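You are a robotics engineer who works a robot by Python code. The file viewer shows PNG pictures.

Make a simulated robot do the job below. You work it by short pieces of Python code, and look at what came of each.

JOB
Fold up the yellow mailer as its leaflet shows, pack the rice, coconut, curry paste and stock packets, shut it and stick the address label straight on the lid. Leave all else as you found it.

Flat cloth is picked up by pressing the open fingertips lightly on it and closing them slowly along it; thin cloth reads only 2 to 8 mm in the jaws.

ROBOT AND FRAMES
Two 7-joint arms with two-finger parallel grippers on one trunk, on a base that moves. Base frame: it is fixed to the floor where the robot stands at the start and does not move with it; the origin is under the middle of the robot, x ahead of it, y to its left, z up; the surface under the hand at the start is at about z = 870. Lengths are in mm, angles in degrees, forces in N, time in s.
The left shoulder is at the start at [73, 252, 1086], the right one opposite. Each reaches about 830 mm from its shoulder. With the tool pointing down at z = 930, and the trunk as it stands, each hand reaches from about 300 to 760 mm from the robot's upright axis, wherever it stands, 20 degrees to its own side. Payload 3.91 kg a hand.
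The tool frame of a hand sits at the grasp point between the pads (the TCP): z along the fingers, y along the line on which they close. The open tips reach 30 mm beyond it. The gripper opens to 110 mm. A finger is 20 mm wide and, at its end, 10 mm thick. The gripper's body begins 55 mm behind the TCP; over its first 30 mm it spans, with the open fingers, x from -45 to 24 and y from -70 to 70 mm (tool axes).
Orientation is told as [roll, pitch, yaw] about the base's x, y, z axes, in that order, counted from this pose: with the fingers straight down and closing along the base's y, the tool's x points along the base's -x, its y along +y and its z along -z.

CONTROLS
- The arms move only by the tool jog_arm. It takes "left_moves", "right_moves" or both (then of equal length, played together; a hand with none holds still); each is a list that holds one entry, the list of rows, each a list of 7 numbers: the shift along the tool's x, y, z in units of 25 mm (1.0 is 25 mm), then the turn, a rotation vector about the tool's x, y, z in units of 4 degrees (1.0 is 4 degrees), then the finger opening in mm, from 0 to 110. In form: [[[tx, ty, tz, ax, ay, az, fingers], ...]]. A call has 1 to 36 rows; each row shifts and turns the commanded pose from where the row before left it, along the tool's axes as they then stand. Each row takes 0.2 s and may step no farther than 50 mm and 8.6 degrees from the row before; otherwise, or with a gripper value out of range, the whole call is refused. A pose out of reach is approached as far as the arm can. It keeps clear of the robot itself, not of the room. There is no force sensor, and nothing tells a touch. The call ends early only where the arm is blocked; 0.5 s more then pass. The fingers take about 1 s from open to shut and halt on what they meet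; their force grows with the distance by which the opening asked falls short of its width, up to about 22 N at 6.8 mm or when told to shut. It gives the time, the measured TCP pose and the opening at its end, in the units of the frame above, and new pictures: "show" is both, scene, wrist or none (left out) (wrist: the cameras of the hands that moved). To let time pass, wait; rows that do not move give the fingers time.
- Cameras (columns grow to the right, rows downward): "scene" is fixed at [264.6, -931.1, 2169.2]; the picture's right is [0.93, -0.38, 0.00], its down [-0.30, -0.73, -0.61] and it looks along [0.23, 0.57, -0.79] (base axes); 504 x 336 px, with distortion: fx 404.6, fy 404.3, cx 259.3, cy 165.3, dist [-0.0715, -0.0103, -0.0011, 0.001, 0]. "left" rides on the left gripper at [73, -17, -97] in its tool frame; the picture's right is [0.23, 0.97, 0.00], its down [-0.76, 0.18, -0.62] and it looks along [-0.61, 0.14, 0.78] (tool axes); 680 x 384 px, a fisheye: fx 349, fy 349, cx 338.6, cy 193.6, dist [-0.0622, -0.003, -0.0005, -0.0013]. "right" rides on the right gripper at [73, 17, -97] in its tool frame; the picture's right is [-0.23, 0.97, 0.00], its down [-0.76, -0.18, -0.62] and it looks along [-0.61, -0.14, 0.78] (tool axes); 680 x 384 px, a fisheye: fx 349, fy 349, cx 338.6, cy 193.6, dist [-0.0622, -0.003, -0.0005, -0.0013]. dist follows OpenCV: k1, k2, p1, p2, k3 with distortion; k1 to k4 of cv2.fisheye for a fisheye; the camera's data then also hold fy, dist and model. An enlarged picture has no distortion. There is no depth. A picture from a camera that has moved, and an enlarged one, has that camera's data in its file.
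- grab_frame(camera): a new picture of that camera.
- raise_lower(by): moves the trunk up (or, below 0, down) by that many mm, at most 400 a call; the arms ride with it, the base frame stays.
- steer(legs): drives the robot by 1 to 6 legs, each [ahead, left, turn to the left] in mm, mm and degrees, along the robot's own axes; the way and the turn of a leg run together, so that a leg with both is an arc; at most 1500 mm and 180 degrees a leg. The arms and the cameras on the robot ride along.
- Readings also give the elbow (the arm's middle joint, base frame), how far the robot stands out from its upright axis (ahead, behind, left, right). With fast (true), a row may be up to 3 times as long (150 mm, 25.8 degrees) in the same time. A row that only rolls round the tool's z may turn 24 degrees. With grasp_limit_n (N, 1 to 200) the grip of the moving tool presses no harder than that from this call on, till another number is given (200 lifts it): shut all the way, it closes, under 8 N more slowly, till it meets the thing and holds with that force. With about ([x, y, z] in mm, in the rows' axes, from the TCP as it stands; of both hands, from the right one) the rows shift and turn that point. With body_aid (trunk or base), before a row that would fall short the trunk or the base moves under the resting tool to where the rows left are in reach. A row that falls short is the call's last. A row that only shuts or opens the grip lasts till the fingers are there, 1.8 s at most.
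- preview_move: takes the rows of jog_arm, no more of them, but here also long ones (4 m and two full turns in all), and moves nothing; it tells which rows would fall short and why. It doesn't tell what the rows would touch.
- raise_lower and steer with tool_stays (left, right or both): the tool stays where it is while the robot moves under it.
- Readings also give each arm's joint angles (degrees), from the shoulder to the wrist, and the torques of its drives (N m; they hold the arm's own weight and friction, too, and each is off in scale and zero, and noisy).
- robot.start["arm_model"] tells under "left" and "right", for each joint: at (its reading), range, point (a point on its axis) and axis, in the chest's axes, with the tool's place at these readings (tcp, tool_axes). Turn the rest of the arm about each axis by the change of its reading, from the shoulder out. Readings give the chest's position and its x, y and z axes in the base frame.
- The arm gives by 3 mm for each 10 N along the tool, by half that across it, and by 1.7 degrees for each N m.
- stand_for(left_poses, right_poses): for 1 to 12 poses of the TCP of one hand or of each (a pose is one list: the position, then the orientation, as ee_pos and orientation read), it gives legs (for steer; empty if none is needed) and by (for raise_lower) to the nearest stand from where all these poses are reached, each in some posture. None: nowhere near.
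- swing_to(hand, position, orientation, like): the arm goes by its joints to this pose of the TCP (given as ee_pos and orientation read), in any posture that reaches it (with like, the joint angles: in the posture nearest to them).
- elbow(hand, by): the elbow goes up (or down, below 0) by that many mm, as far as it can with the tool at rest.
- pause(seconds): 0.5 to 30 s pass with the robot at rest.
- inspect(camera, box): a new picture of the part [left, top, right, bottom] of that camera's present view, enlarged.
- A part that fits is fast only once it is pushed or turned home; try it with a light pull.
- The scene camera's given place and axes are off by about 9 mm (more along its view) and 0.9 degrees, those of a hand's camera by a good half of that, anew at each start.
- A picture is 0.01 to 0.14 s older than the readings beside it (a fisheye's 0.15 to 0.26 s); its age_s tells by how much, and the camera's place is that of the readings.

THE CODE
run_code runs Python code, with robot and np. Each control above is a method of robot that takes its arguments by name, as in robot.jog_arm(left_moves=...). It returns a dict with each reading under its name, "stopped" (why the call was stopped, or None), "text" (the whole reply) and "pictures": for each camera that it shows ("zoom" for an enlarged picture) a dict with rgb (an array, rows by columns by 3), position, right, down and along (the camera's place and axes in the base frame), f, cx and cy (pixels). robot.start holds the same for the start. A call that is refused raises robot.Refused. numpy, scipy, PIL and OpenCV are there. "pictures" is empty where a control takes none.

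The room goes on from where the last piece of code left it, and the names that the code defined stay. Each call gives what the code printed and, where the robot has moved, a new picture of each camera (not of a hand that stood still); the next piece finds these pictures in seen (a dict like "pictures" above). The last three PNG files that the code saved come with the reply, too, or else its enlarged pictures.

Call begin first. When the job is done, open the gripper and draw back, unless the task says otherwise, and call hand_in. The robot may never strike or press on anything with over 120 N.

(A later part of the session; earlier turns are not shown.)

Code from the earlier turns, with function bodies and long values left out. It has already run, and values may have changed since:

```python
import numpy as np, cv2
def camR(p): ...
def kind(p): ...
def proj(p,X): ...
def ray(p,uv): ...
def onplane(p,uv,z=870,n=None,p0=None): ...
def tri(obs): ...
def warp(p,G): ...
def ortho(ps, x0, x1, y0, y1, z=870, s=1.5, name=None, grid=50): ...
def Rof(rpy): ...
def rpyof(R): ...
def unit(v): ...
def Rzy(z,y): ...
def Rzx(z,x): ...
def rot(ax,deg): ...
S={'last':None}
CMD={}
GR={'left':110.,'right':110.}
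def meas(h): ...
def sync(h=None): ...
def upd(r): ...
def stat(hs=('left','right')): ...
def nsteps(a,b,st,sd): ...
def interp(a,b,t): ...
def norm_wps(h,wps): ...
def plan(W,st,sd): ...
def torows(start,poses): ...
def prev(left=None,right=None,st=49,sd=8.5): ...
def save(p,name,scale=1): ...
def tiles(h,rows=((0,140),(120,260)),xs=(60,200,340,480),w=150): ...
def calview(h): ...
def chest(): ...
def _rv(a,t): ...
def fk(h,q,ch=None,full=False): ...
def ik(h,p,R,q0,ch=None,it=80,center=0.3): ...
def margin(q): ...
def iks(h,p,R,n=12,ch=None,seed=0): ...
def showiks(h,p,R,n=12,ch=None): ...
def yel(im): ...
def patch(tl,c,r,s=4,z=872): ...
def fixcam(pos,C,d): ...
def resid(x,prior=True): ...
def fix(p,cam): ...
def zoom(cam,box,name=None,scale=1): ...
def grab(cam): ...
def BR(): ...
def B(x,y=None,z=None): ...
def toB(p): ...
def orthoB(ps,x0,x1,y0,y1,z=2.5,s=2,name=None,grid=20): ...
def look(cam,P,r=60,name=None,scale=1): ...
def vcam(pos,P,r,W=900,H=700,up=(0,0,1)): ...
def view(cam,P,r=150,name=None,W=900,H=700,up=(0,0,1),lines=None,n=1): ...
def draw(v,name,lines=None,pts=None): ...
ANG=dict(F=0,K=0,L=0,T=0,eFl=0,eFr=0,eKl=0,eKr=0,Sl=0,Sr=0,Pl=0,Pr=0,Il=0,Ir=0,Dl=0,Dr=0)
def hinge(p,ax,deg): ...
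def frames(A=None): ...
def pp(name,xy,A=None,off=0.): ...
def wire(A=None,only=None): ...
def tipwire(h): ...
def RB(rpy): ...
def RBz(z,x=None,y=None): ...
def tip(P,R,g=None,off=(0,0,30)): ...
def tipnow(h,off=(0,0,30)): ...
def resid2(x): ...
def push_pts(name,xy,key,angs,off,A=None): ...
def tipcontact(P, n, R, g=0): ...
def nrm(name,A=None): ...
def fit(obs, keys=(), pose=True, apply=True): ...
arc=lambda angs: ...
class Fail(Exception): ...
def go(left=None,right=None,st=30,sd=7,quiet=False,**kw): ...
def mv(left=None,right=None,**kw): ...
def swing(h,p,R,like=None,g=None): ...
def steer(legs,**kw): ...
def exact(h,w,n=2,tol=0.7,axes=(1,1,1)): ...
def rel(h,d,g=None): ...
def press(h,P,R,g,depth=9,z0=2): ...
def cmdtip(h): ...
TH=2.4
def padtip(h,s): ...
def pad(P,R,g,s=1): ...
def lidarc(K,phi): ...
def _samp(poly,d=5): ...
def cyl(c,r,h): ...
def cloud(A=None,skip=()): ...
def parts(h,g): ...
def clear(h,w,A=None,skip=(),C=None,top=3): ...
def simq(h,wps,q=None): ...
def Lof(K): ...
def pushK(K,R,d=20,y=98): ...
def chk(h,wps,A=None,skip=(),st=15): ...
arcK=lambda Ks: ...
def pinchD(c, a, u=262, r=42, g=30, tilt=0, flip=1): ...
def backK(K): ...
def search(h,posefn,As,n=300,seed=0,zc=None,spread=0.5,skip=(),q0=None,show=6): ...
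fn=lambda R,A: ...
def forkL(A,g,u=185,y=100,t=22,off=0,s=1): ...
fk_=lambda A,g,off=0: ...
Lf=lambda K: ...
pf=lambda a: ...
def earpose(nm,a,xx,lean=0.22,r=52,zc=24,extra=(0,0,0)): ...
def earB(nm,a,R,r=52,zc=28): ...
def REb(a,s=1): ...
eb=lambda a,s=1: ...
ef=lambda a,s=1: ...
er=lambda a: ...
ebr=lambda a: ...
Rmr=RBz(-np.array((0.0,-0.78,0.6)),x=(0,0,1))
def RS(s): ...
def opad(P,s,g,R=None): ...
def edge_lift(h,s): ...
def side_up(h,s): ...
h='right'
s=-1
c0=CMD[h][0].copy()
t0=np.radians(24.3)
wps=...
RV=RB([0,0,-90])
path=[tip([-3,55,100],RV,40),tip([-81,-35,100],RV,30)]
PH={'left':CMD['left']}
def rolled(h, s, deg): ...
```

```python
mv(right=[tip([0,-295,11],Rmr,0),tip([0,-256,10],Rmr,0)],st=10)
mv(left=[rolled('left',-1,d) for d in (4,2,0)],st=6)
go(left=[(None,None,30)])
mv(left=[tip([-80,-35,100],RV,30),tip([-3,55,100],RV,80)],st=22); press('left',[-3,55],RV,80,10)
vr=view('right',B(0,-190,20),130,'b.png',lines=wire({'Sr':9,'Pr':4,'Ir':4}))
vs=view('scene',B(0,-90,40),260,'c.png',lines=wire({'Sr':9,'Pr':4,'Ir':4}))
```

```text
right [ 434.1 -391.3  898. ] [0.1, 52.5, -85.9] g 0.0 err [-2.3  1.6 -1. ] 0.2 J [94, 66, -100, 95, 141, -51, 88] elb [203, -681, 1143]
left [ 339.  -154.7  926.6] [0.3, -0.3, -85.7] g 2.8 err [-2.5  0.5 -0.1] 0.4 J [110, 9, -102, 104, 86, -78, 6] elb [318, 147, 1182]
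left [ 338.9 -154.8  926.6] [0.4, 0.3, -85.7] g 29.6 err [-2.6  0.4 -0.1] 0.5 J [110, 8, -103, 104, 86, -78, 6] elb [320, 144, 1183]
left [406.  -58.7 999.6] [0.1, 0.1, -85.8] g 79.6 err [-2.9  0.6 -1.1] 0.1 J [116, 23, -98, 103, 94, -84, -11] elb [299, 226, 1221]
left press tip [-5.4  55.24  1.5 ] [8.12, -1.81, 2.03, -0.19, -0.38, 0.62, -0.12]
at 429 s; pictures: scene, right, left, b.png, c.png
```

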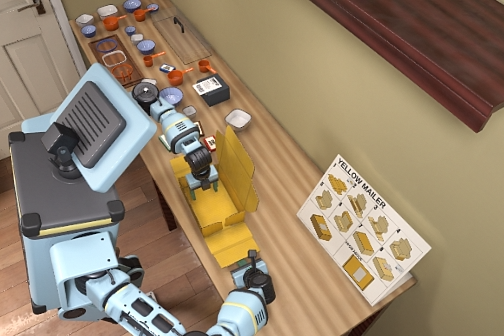

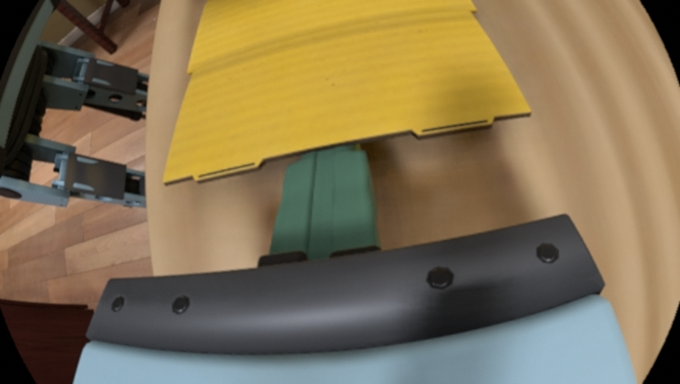

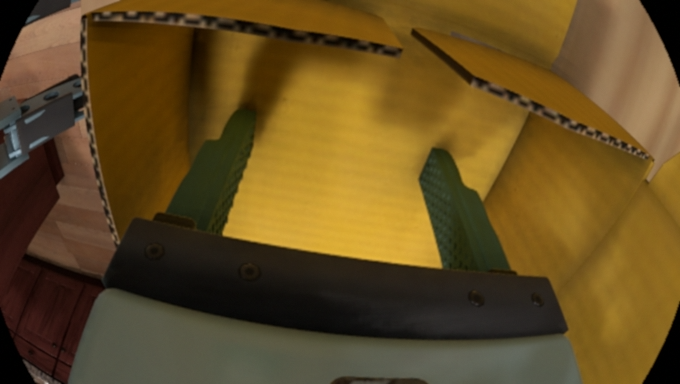

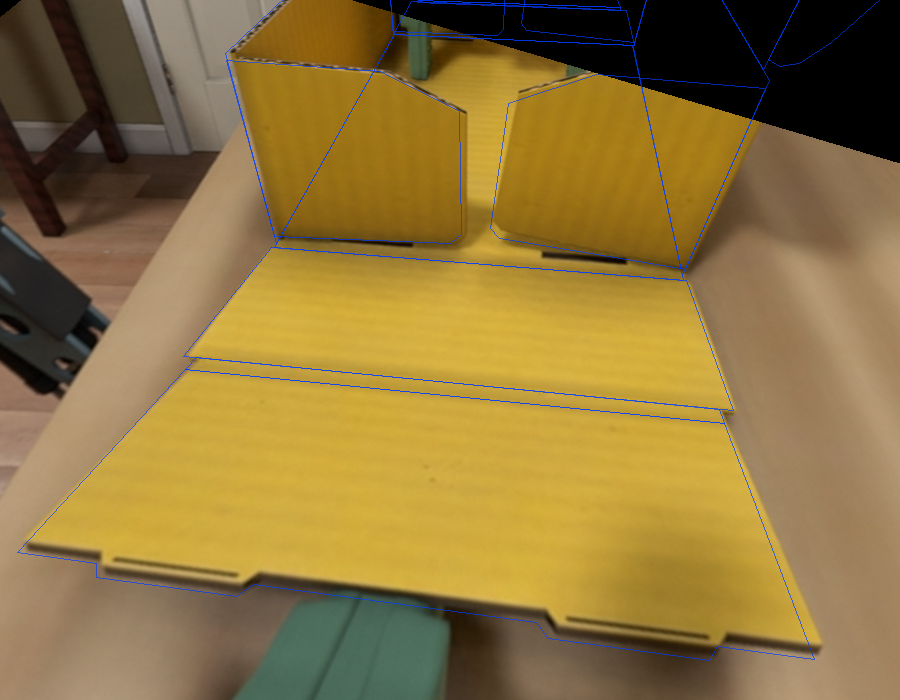

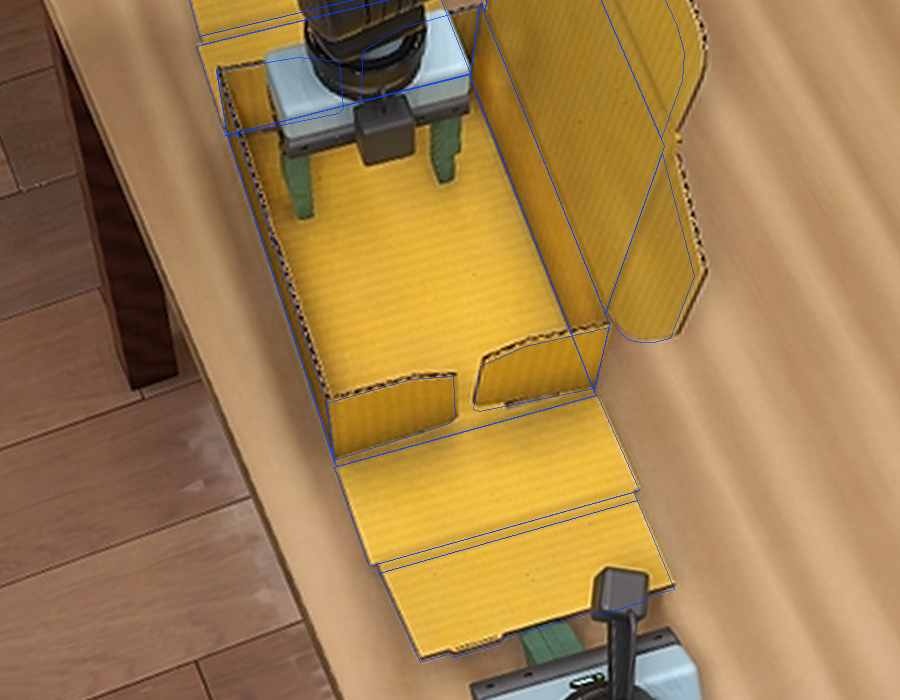

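```python
ANG.update(K=84.5)
def SA(c,Sv,Q): return {'S'+c:Sv,'P'+c:Q/2,'I'+c:Q/2}
def sidepush(s,Sv,Q,r=44):
    c='l' if s>0 else 'r'; A=SA(c,Sv,Q); R=RBz(-np.array((0.0,s*0.78,0.6)),x=(0,0,1))
    return tipcontact(pp('I'+c,(0,s*(203.5+r)),A,-TH/2)[0],nrm('I'+c,A),R)
SQ=[(14,12),(21,16),(30,22),(38,26),(46,28),(54,30),(62,31),(70,32),(78,33),(85,35),(90,40),(90,52)]
for Sv,Q in SQ[::3]+SQ[-1:]: w=sidepush(-1,Sv,Q); print(Sv,Q,toB(w[0]+w[1]@[0,0,30]),clear('right',w,SA('r',Sv,Q),top=2))
mv(right=[sidepush(-1,*a) for a in SQ[:7]],st=10)
vs=view('scene',B(0,-120,60),170,'a.png',lines=wire(SA('r',62,31)))
mv(right=[sidepush(-1,*a) for a in SQ[7:]],st=10)
vr=view('right',B(0,-120,80),130,'b.png',lines=wire(SA('r',90,52)))
vs=view('scene',B(0,-120,60),170,'c.png',lines=wire(SA('r',90,52)))
```

```text
14 12 [   0.   -247.09   31.49] [(-5.0, 'tip-', 'Ir'), (-5.0, 'tip+', 'Ir'), (2.6, 'fin+', 'Ir'), (2.6, 'fin-', 'Ir')]
38 26 [  -0.   -211.97   82.6 ] [(0.8, 'tip-', 'Ir'), (0.8, 'tip+', 'Ir'), (12.1, 'fin+', 'Ir'), (12.1, 'fin-', 'Ir')]
62 31 [   0.   -164.4   108.52] [(1.1, 'tip+', 'Ir'), (1.1, 'tip-', 'Ir'), (23.9, 'fin+', 'Ir'), (23.9, 'fin-', 'Ir')]
85 35 [   0.   -112.31  113.26] [(-0.3, 'tip+', 'Ir'), (-0.3, 'tip-', 'Ir'), (29.3, 'fin+', 'Ir'), (29.3, 'fin-', 'Ir')]
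90 52 [  0.   -80.84 116.21] [(0.5, 'tip-', 'Ir'), (0.5, 'tip+', 'Ir'), (28.6, 'fin+', 'Ir'), (28.6, 'fin-', 'Ir')]
right [ 429.1 -302.6  999.3] [0.1, 52.5, -85.9] g 0.0 err [-0.6 -1.   1.8] 0.2 J [109, 62, -102, 108, 134, -46, 112] elb [228, -666, 1183]
right [ 423.5 -218.9 1006.1] [0.1, 52.5, -85.7] g 0.0 err [-0.  -0.7  0.9] 0.1 J [111, 51, -103, 110, 127, -37, 125] elb [277, -624, 1188]
at 436 s; pictures: scene, right, a.png, b.png, c.png
```

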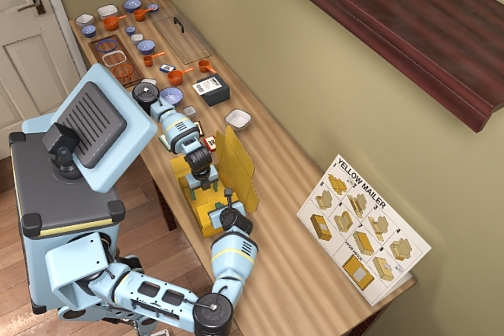

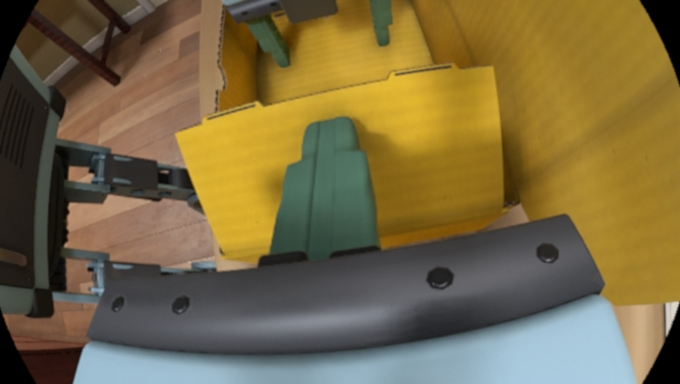

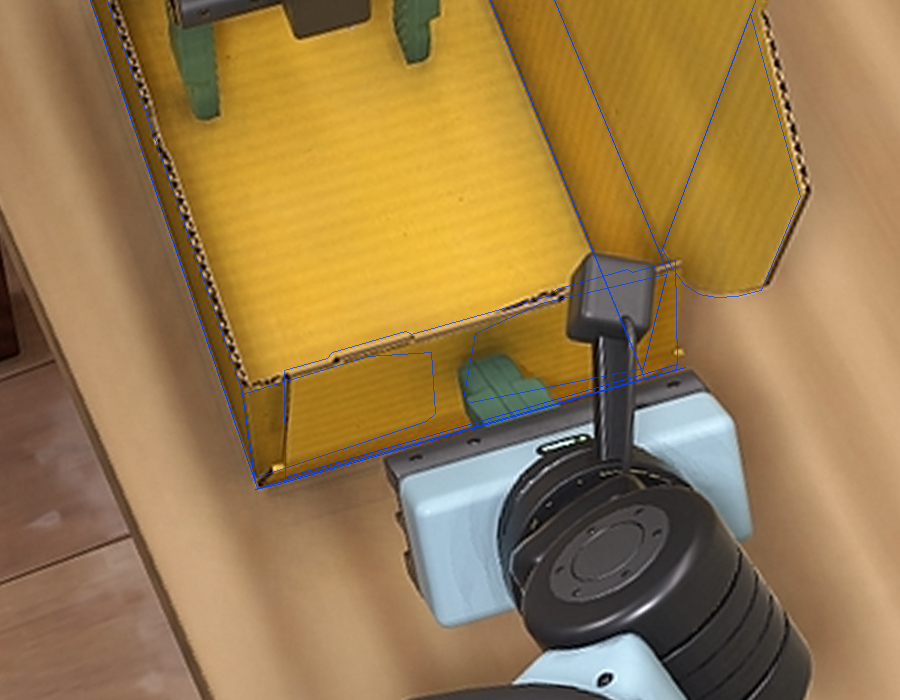

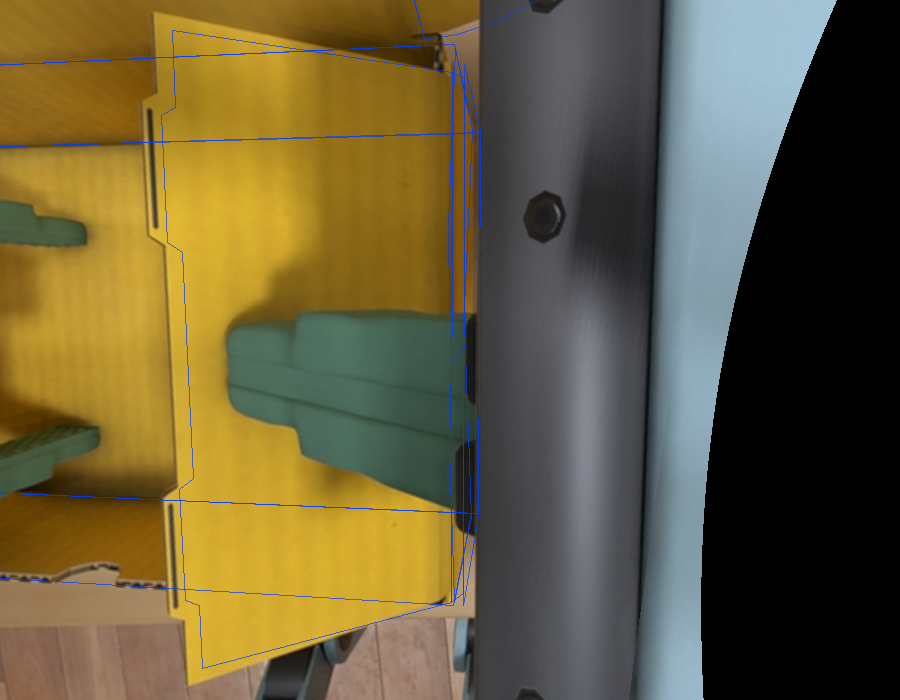

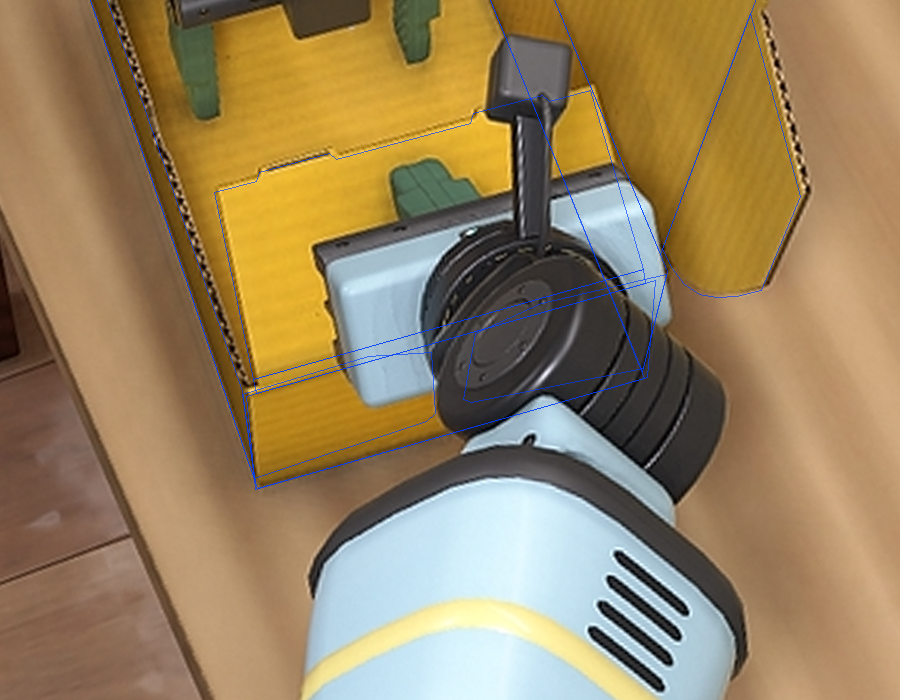

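```python
upd(robot.pause(seconds=4))
mv(right=[sidepush(-1,*a) for a in [(90,40),(82,30),(72,22),(62,14),(54,8),(46,4)]],st=12)
ANG.update(SA('r',58,8))
RV0=RB([0,0,0])
path=[rel('right',[0,-40,10]),tip([0,-290,120],RV0,80)]
if chk('right',path)>3: mv(right=path,st=20)
vr=view('right',B(0,-170,70),130,'b.png',lines=wire())
vs=view('scene',B(0,-120,60),170,'c.png',lines=wire())
```

```text
right [ 432.5 -351.1  974. ] [0.0, 52.6, -85.9] g 0.0 err [-0.8  0.1  1.1] 0.2 J [105, 66, -102, 104, 138, -50, 102] elb [211, -682, 1173]
chk right 20 [(39.4, 'tip+', 'Ir', 0), (39.4, 'tip-', 'Ir', 0), (43.7, 'fin+', 'Ir', 19), (52.4, 'fin-', 'Ir', 0), (73.2, 'body', 'Ir', 19), (86.4, 'body', 'Dr', 15)]
right [ 435.8 -402.1 1019.7] [0.0, 0.0, 4.4] g 80.0 err [-1.3  1.  -1. ] 0.2 J [121, 57, -101, 112, 95, -86, 54] elb [249, -651, 1227]
at 448 s; pictures: scene, right, b.png, c.png
```

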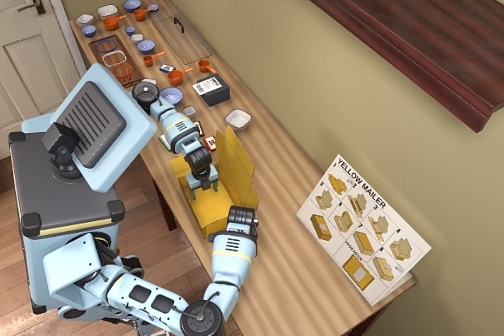

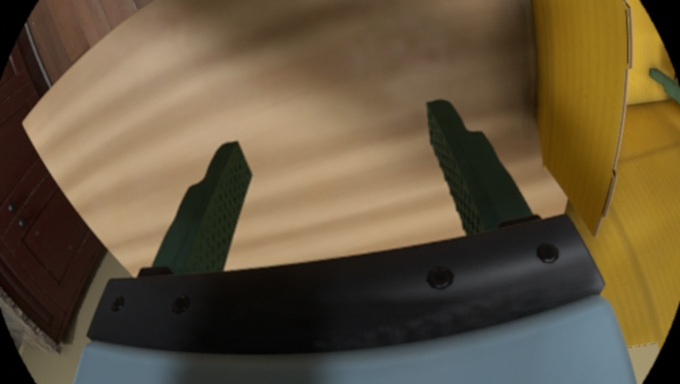

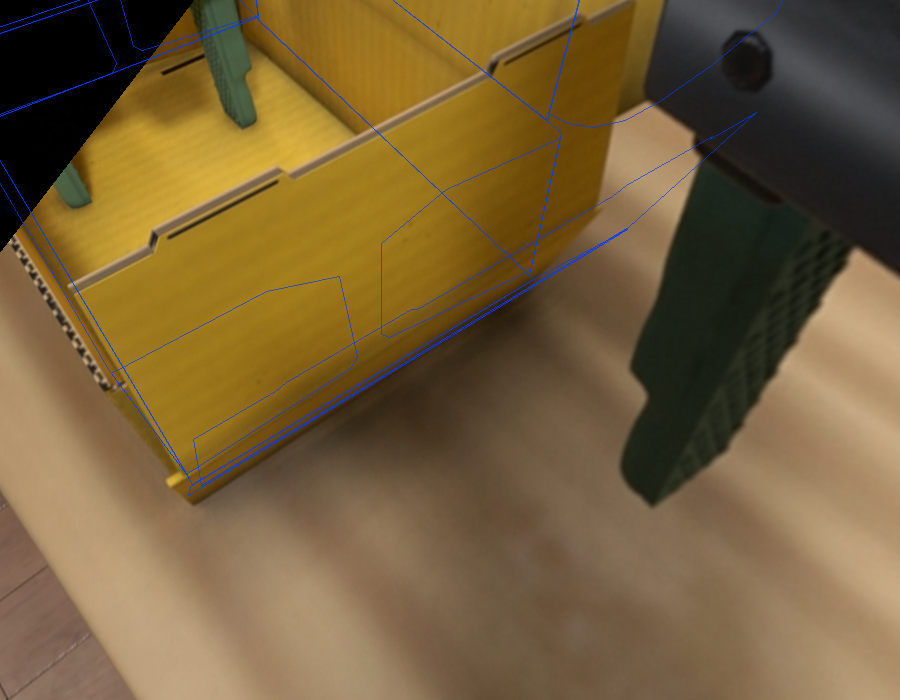

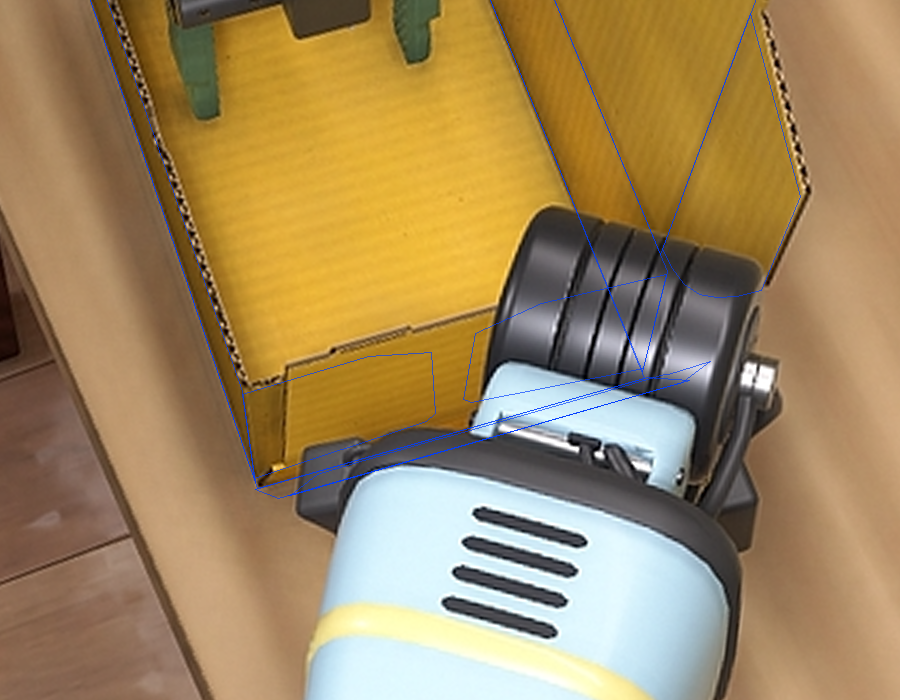

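```python
ANG.update(SA('r',65,28))
def roll(s,Sv,Q,yo=None,g=None,rb=48,x=0):
    c='l' if s>0 else 'r'; A=SA(c,Sv,Q); R=RB([0,0,0])
    if Sv+Q<=180:
        P=pp('I'+c,(x,s*(203.5+rb)),A,-TH/2)[0]; yi=s*P[1]+10
    else:
        P=pp('I'+c,(x,s*(203.5+rb-10)),A,-TH/2)[0]; yi=s*P[1]
    if g is None: g=yo-yi
    return tip([P[0],s*(yi+g/2),P[2]],R,g)
PH1=[(66,28,80),(74,32,80),(82,36,80),(89,42,80),(91,52,80),(91,62,80),(91,72,80),(91,82,76),(91,89,72)]
PH2=[(91,97,150),(91,105,146),(91,113,138),(91,121,130),(91,129,127.5)]
def ph1(s): return [roll(s,a,b,g=g) for a,b,g in PH1]
def ph2(s): return [roll(s,a,b,yo=y) for a,b,y in PH2]
for w,(a,b,_) in zip(ph1(-1)+ph2(-1),PH1+PH2): print(a,b,toB(w[0]+w[1]@[0,0,30]),round(w[2]),clear('right',w,SA('r',a,b),top=2))
w=ph1(-1)[0]; path=[(w[0]+BR()@[0,-14,0],w[1],80)]
if chk('right',path)>3:
    mv(right=path,st=15); mv(right=ph1(-1)+ph2(-1)[:1],st=10)
    vr=view('right',B(0,-100,60),110,'b.png',lines=wire(SA('r',90,97)))
    vs=view('scene',B(0,-100,60),150,'c.png',lines=wire(SA('r',90,97)))
```

```text
66 28 [   0.   -202.37  122.71] 80 [(0.2, 'tip+', 'Ir'), (46.8, 'tip+', 'Pr'), (6.4, 'fin+', 'Ir'), (58.6, 'body', 'Ir')]
74 32 [  -0.   -181.68  124.82] 80 [(0.8, 'tip+', 'Ir'), (45.3, 'tip+', 'Pr'), (8.1, 'fin+', 'Ir'), (59.7, 'body', 'Ir')]
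82 36 [   0.   -161.13  123.33] 80 [(1.1, 'tip+', 'Ir'), (43.3, 'tip+', 'Pr'), (11.9, 'fin+', 'Ir'), (62.0, 'body', 'Ir')]
89 42 [  -0.   -141.97  117.81] 80 [(1.1, 'tip+', 'Ir'), (41.2, 'tip+', 'Pr'), (16.9, 'fin+', 'Ir'), (62.6, 'block', 'Dr')]
91 52 [  -0.   -131.65  110.33] 80 [(1.0, 'tip+', 'Ir'), (39.5, 'tip+', 'Pr'), (21.6, 'fin+', 'Ir'), (61.3, 'block', 'L')]
91 62 [  -0.   -126.55  103.06] 80 [(0.8, 'tip+', 'Ir'), (38.3, 'tip+', 'Pr'), (24.9, 'fin+', 'Ir'), (60.0, 'block', 'L')]
91 72 [   0.   -122.75   95.06] 80 [(0.5, 'tip+', 'Ir'), (37.5, 'tip+', 'Pr'), (27.5, 'fin+', 'Ir'), (56.3, 'fin+', 'Pr')]
91 82 [   0.   -118.37   86.56] 76 [(0.2, 'tip+', 'Ir'), (35.0, 'tip-', 'Sr'), (29.3, 'fin+', 'Ir'), (51.5, 'fin+', 'Pr')]
91 89 [   0.   -115.58   80.44] 72 [(0.0, 'tip+', 'Ir'), (28.7, 'tip-', 'Pr'), (30.0, 'fin+', 'Ir'), (44.9, 'fin-', 'Pr')]
91 97 [  -0.   -114.74   74.81] 71 [(0.4, 'tip+', 'Ir'), (26.6, 'tip-', 'Pr'), (29.8, 'fin+', 'Ir'), (39.8, 'fin-', 'Pr')]
91 105 [   0.   -113.07   69.23] 66 [(0.8, 'tip+', 'Ir'), (22.5, 'tip-', 'Sr'), (28.9, 'fin+', 'Ir'), (33.0, 'fin-', 'Pr')]
91 113 [  -0.   -109.77   63.82] 56 [(1.1, 'tip+', 'Ir'), (14.4, 'tip-', 'Sr'), (23.6, 'fin-', 'Pr'), (23.6, 'fin-', 'Sr')]
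91 121 [   0.   -106.82   58.67] 46 [(1.1, 'tip+', 'Ir'), (6.4, 'tip-', 'Sr'), (14.8, 'fin-', 'Sr'), (14.8, 'fin-', 'Pr')]
91 129 [   0.   -106.96   53.88] 41 [(1.1, 'tip+', 'Ir'), (3.8, 'tip-', 'Sr'), (9.4, 'fin-', 'Sr'), (9.4, 'fin-', 'Pr')]
chk right 5 [(11.9, 'fin+', 'Ir', 4), (12.0, 'tip+', 'Ir', 4), (48.5, 'tip+', 'Pr', 4), (59.1, 'body', 'Ir', 4), (66.3, 'block', 'Dr', 4), (75.4, 'block', 'Ir', 4)]
right [ 430.4 -329.  1023.8] [0.0, 0.2, 4.1] g 80.0 err [-1.3  0.7  0.4] 0.2 J [121, 46, -100, 111, 96, -85, 64] elb [289, -606, 1234]
right [ 423.4 -228.7  975.6] [0.3, 0.2, 4.4] g 70.5 err [-0.9 -0.4  0.1] 0.4 J [116, 30, -102, 106, 93, -80, 75] elb [340, -520, 1222]
at 453 s; pictures: scene, right, b.png, c.png
```

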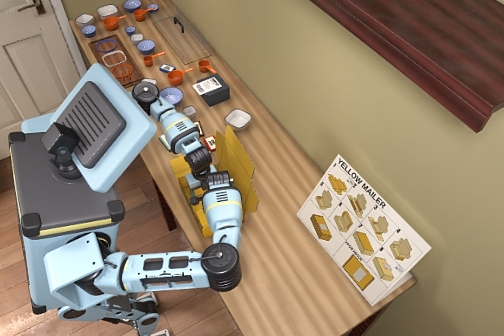

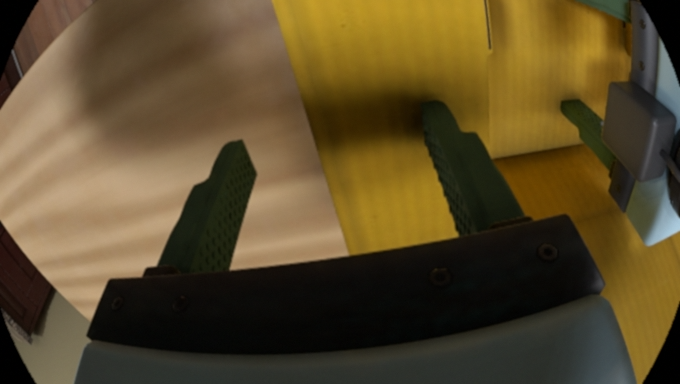

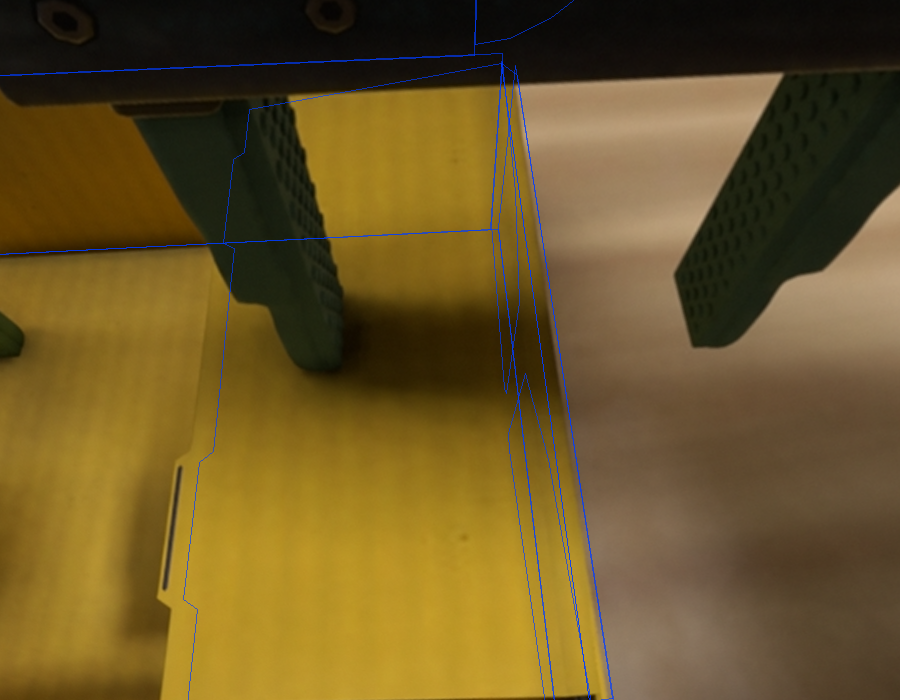

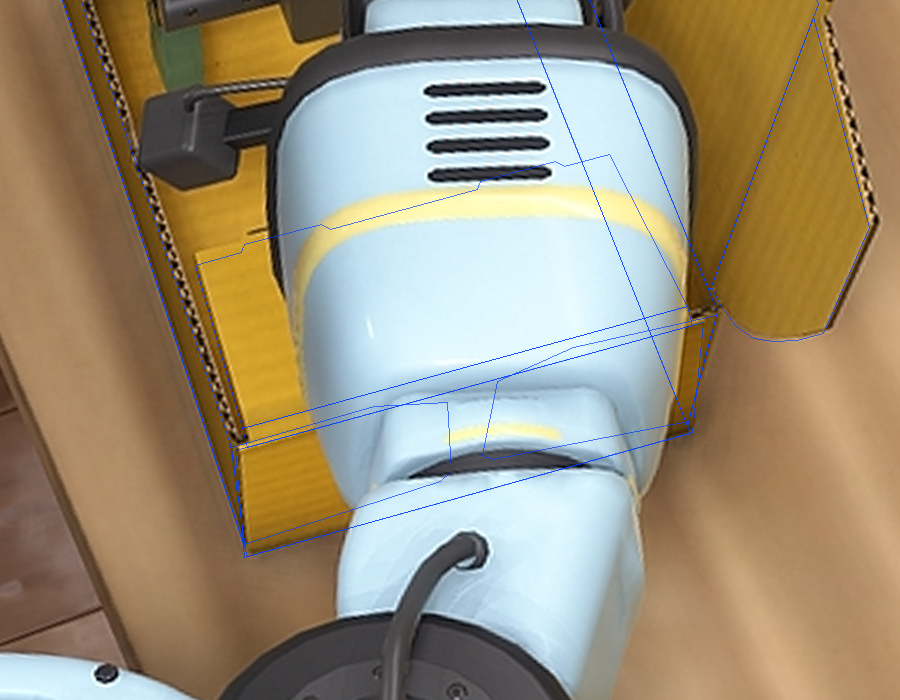

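```python
def roll2(s,Q,yo,r=39,x=0):
    a=np.radians(Q-90); yi=117-r*np.cos(a)-1.2*np.sin(a); z=74.7-r*np.sin(a)+1.2*np.cos(a); g=yo-yi
    return tip([x,s*(yi+g/2),z],RB([0,0,0]),g)
PH3=[(103,148,39),(111,142,39),(119,132,39),(127,127.5,39),(135,126.5,40),(143,126,41),(151,125.5,42)]
mv(right=[roll2(-1,*a) for a in PH3],st=6); print(padtip('right',-1),padtip('right',1))
vr=view('right',B(0,-105,35),100,'b.png',lines=wire({'Sr':90,'Pr':90,'Ir':61}))
vs=view('scene',B(0,-100,60),150,'c.png',lines=wire({'Sr':90,'Pr':90,'Ir':61}))
```

```text
right [ 422.2 -223.3  941.1] [0.2, -0.1, 4.2] g 30.1 err [-1.8  0.8  1.9] 0.2 J [113, 29, -104, 104, 89, -77, 76] elb [344, -514, 1202]
[  -1.66 -124.52   40.35] [ -1.66 -94.42  40.45]
at 455 s; pictures: scene, right, b.png, c.png
```

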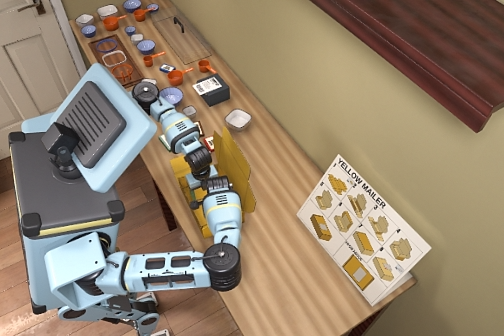

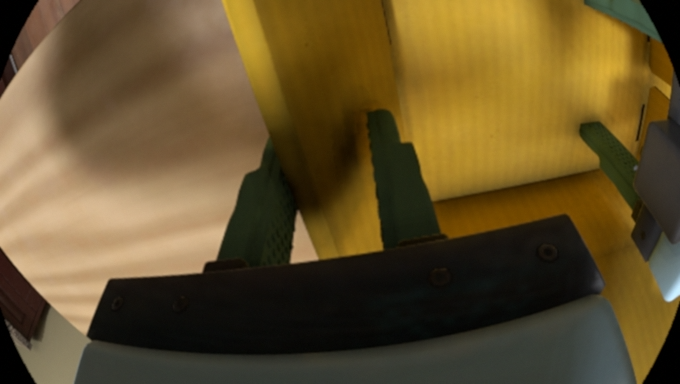

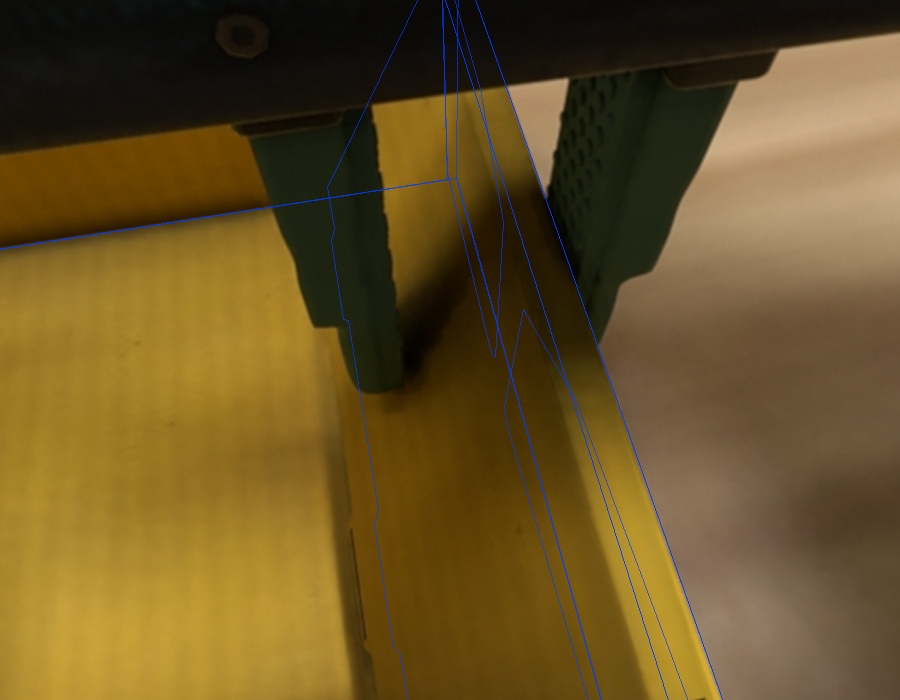

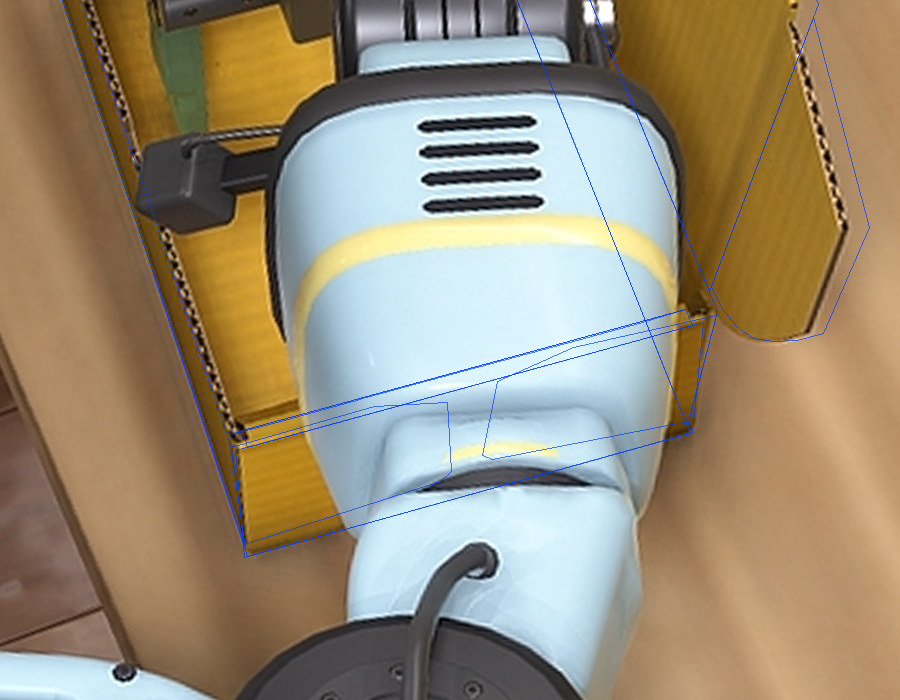

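```python
def fin(s,yi,z,yo=125.3): g=yo-yi; return tip([0,s*(yi+g/2),z],RB([0,0,0]),g)
mv(right=[fin(-1,99,35),fin(-1,103,33),fin(-1,107,32)],st=3); print(padtip('right',-1),padtip('right',1),S['last']['right_joint torques'])
vr=view('right',B(-30,-110,10),60,'a.png')
mv(right=[fin(-1,111,31),fin(-1,115,30),(fin(-1,115,30)[0],None,0),(None,None,0)],st=3); print(padtip('right',-1),padtip('right',1),S['last']['right_joint torques'])
vr=view('right',B(-30,-110,10),60,'b.png')
vr=view('right',B(0,-105,35),100,'c.png',lines=wire({'Sr':90,'Pr':90,'Ir':90}))
```

```text
right [ 423.3 -226.7  937.4] [0.6, -0.1, 4.2] g 21.2 err [-1.1  3.   4.7] 0.6 J [112, 30, -104, 105, 88, -76, 75] elb [339, -519, 1198]
[  -0.82 -123.33   36.59] [  -0.82 -102.13   36.81] [14.8, 0.81, 3.79, 0.3, -0.21, -0.74, -0.04]
right [ 422.1 -227.7  936. ] [1.3, 0.0, 4.3] g 20.3 err [-2.6  6.   5.3] 1.3 J [112, 30, -104, 105, 88, -76, 75] elb [340, -521, 1196]
[  -2.12 -123.42   35.08] [  -2.16 -103.13   35.54] [13.89, 2.9, 1.72, -0.68, -0.89, -1.73, -0.05]
at 458 s; pictures: scene, right, a.png, b.png, c.png
```

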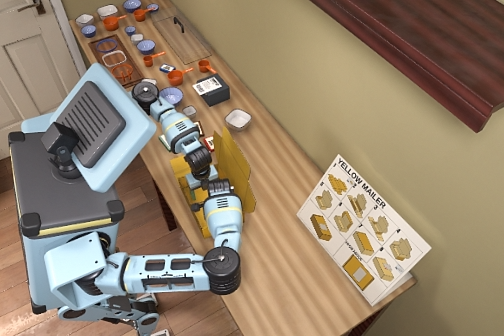

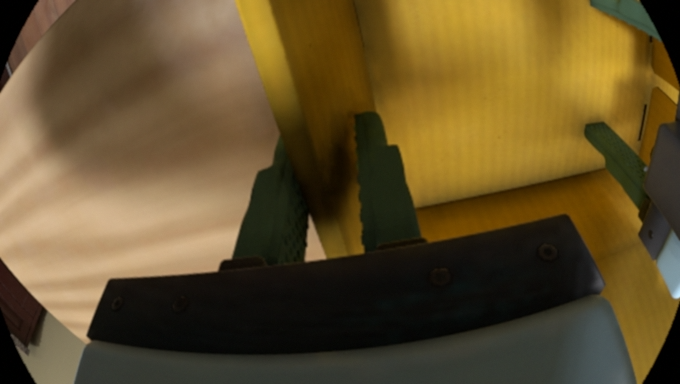

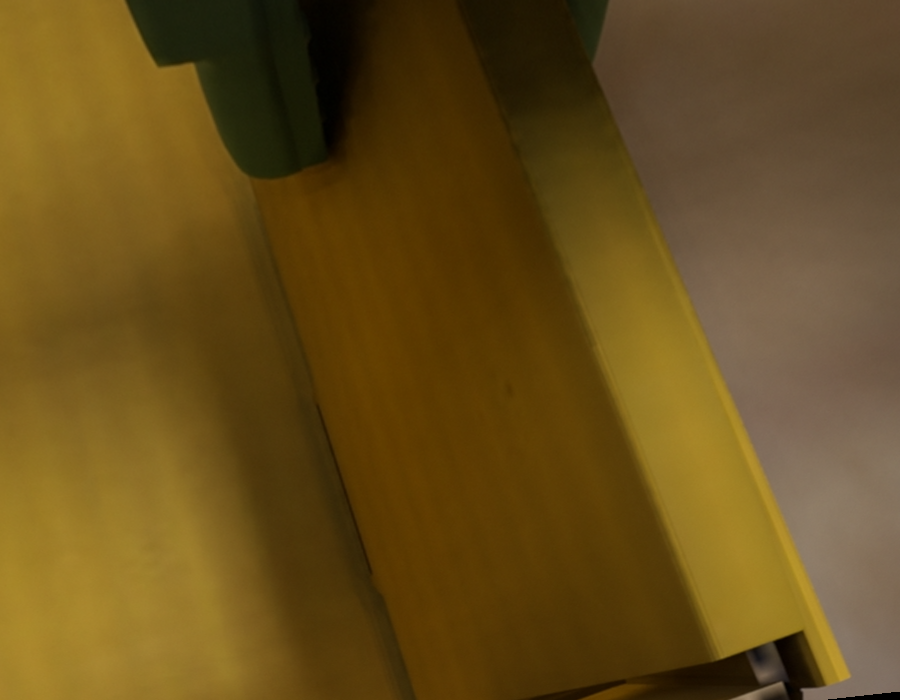

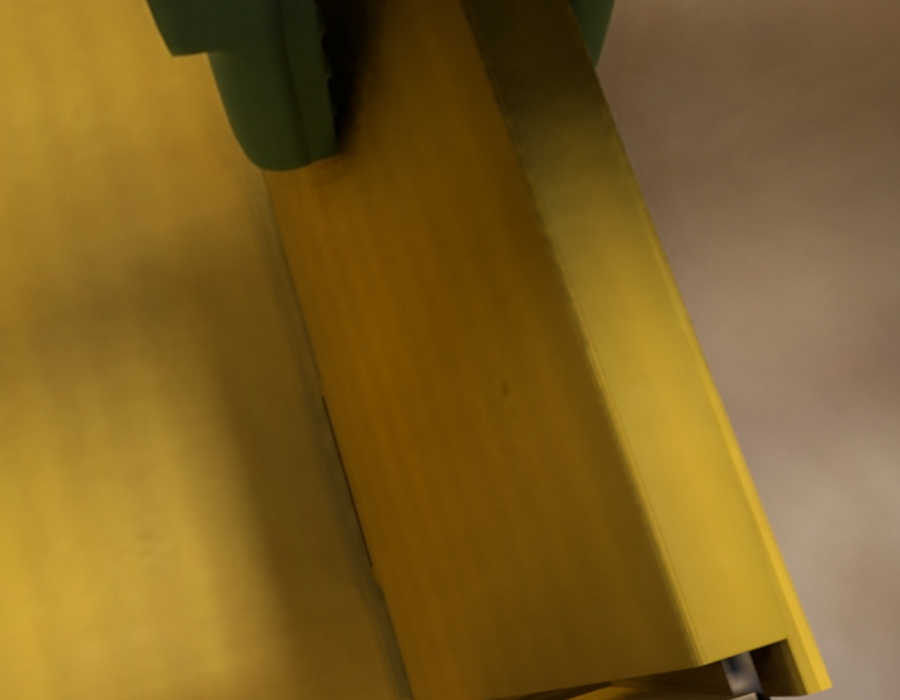

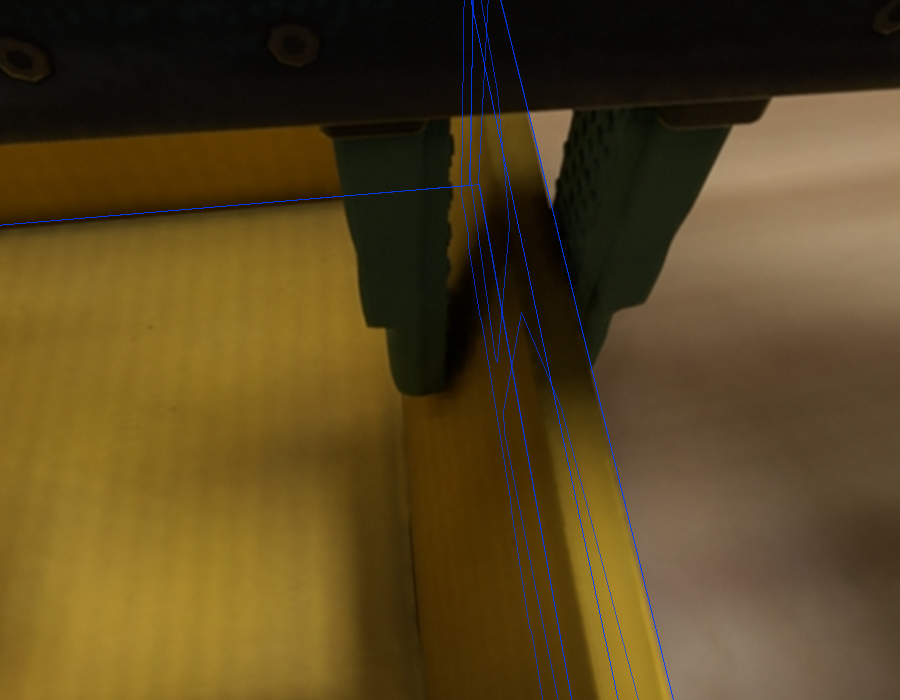

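```python
GR['right']=20
go(right=[fin(-1,100,36,126)],st=4)
go(right=[fin(-1,94,28,127),fin(-1,90,18,127),fin(-1,88,11,127)],st=4); print(padtip('right',-1),padtip('right',1),S['last']['right_joint torques'])
vr=view('right',B(0,-105,25),80,'a.png')
go(right=[fin(-1,93,11,125.5),fin(-1,98,11.5,125.3),fin(-1,103,12),fin(-1,108,12.5),fin(-1,112,13),fin(-1,115,13)],st=3); print(padtip('right',-1),padtip('right',1),S['last']['right_joint torques'])
vr=view('right',B(0,-105,25),80,'b.png')
```

```text
right [ 423.5 -226.4  936.7] [-0.1, -0.1, 4.4] g 26.4 err [-0.7  0.2  0. ] 0.2 J [112, 29, -104, 104, 88, -77, 76] elb [341, -516, 1195]
right [ 422.5 -220.9  911.2] [0.4, 0.1, 4.4] g 39.2 err [-1.3  0.2 -0.5] 0.5 J [110, 28, -106, 103, 86, -74, 76] elb [344, -507, 1183]
[  -1.23 -126.59   10.36] [ -1.36 -87.39  10.64] [19.15, 1.01, 7.87, 0.28, -0.14, -0.07, -0.01]
right [ 421.9 -231.4  913.7] [1.0, -0.3, 4.4] g 15.5 err [-2.8  2.3  0. ] 1.1 J [110, 30, -106, 104, 86, -74, 75] elb [336, -524, 1184]
[  -2.43 -124.86   12.87] [  -2.48 -109.36   13.14] [21.49, 2.72, 7.29, -0.28, -0.61, -1.59, 0.0]
at 463 s; pictures: scene, right, a.png, b.png
```

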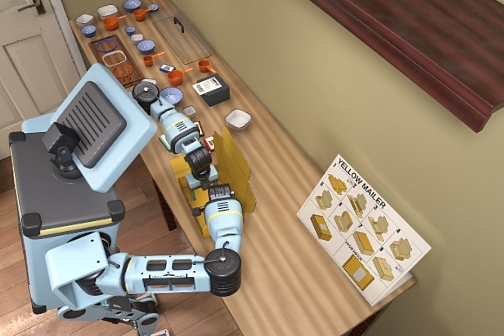

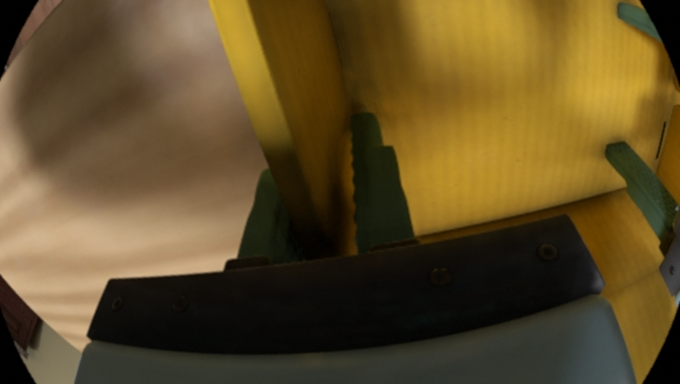

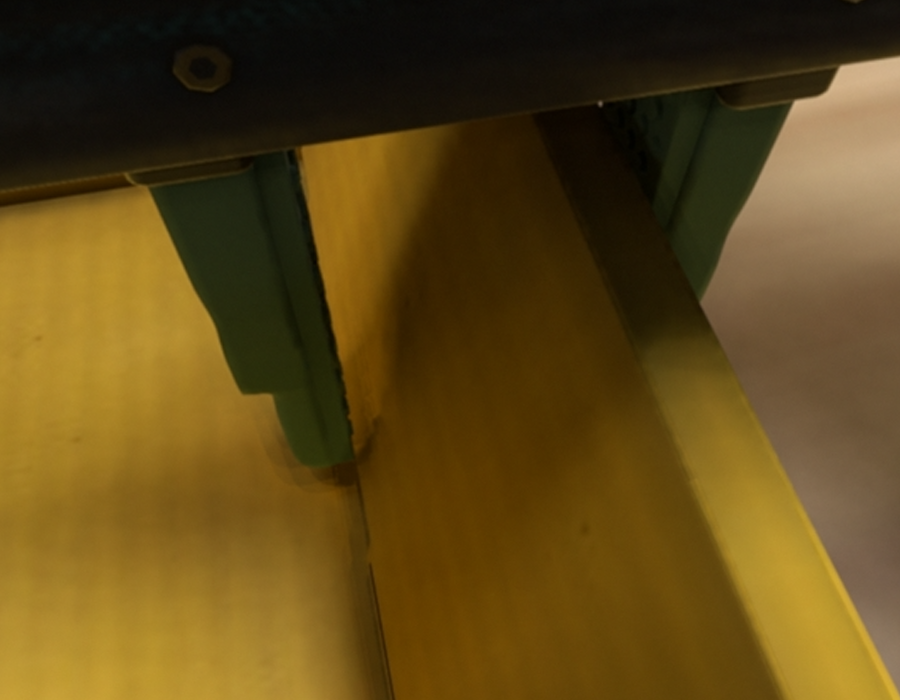

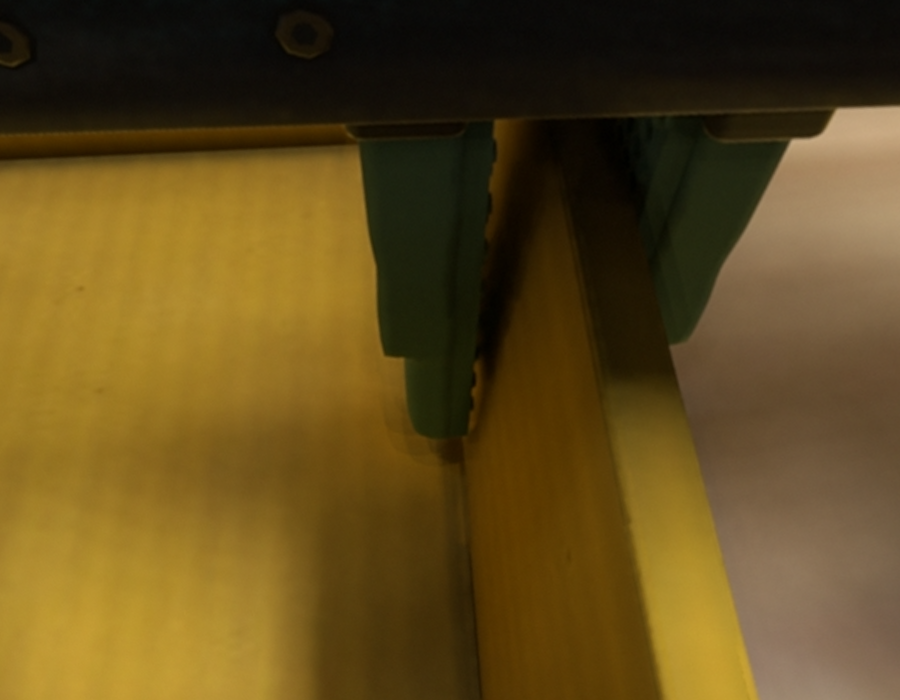

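```python
go(right=[(None,None,0),(None,None,0),(None,None,0)]); print(padtip('right',-1),padtip('right',1),S['last']['right_joint torques'])
if S['last']['right_gripper_width']>11:
    Rr=RBz([0,0.06,-1],x=[-1,0,0])
    go(right=[tip([0,-119,15],Rr,0),(None,None,0)],st=2,sd=1.5); print(padtip('right',-1),padtip('right',1),S['last']['right_joint torques'])
vr=view('right',B(0,-105,25),80,'b.png')
vs=view('scene',B(0,-100,60),150,'c.png')
```

```text
right [ 423.7 -233.9  913.1] [0.0, 0.2, 4.3] g 8.9 err [-1.  -0.2 -0.6] 0.2 J [110, 30, -106, 104, 86, -75, 75] elb [342, -520, 1186]
[  -1.09 -124.71   12.4 ] [  -1.11 -115.81   12.4 ] [20.83, -0.11, 8.7, 0.71, -0.36, 0.34, -0.04]
at 464 s; pictures: scene, right, b.png, c.png
```

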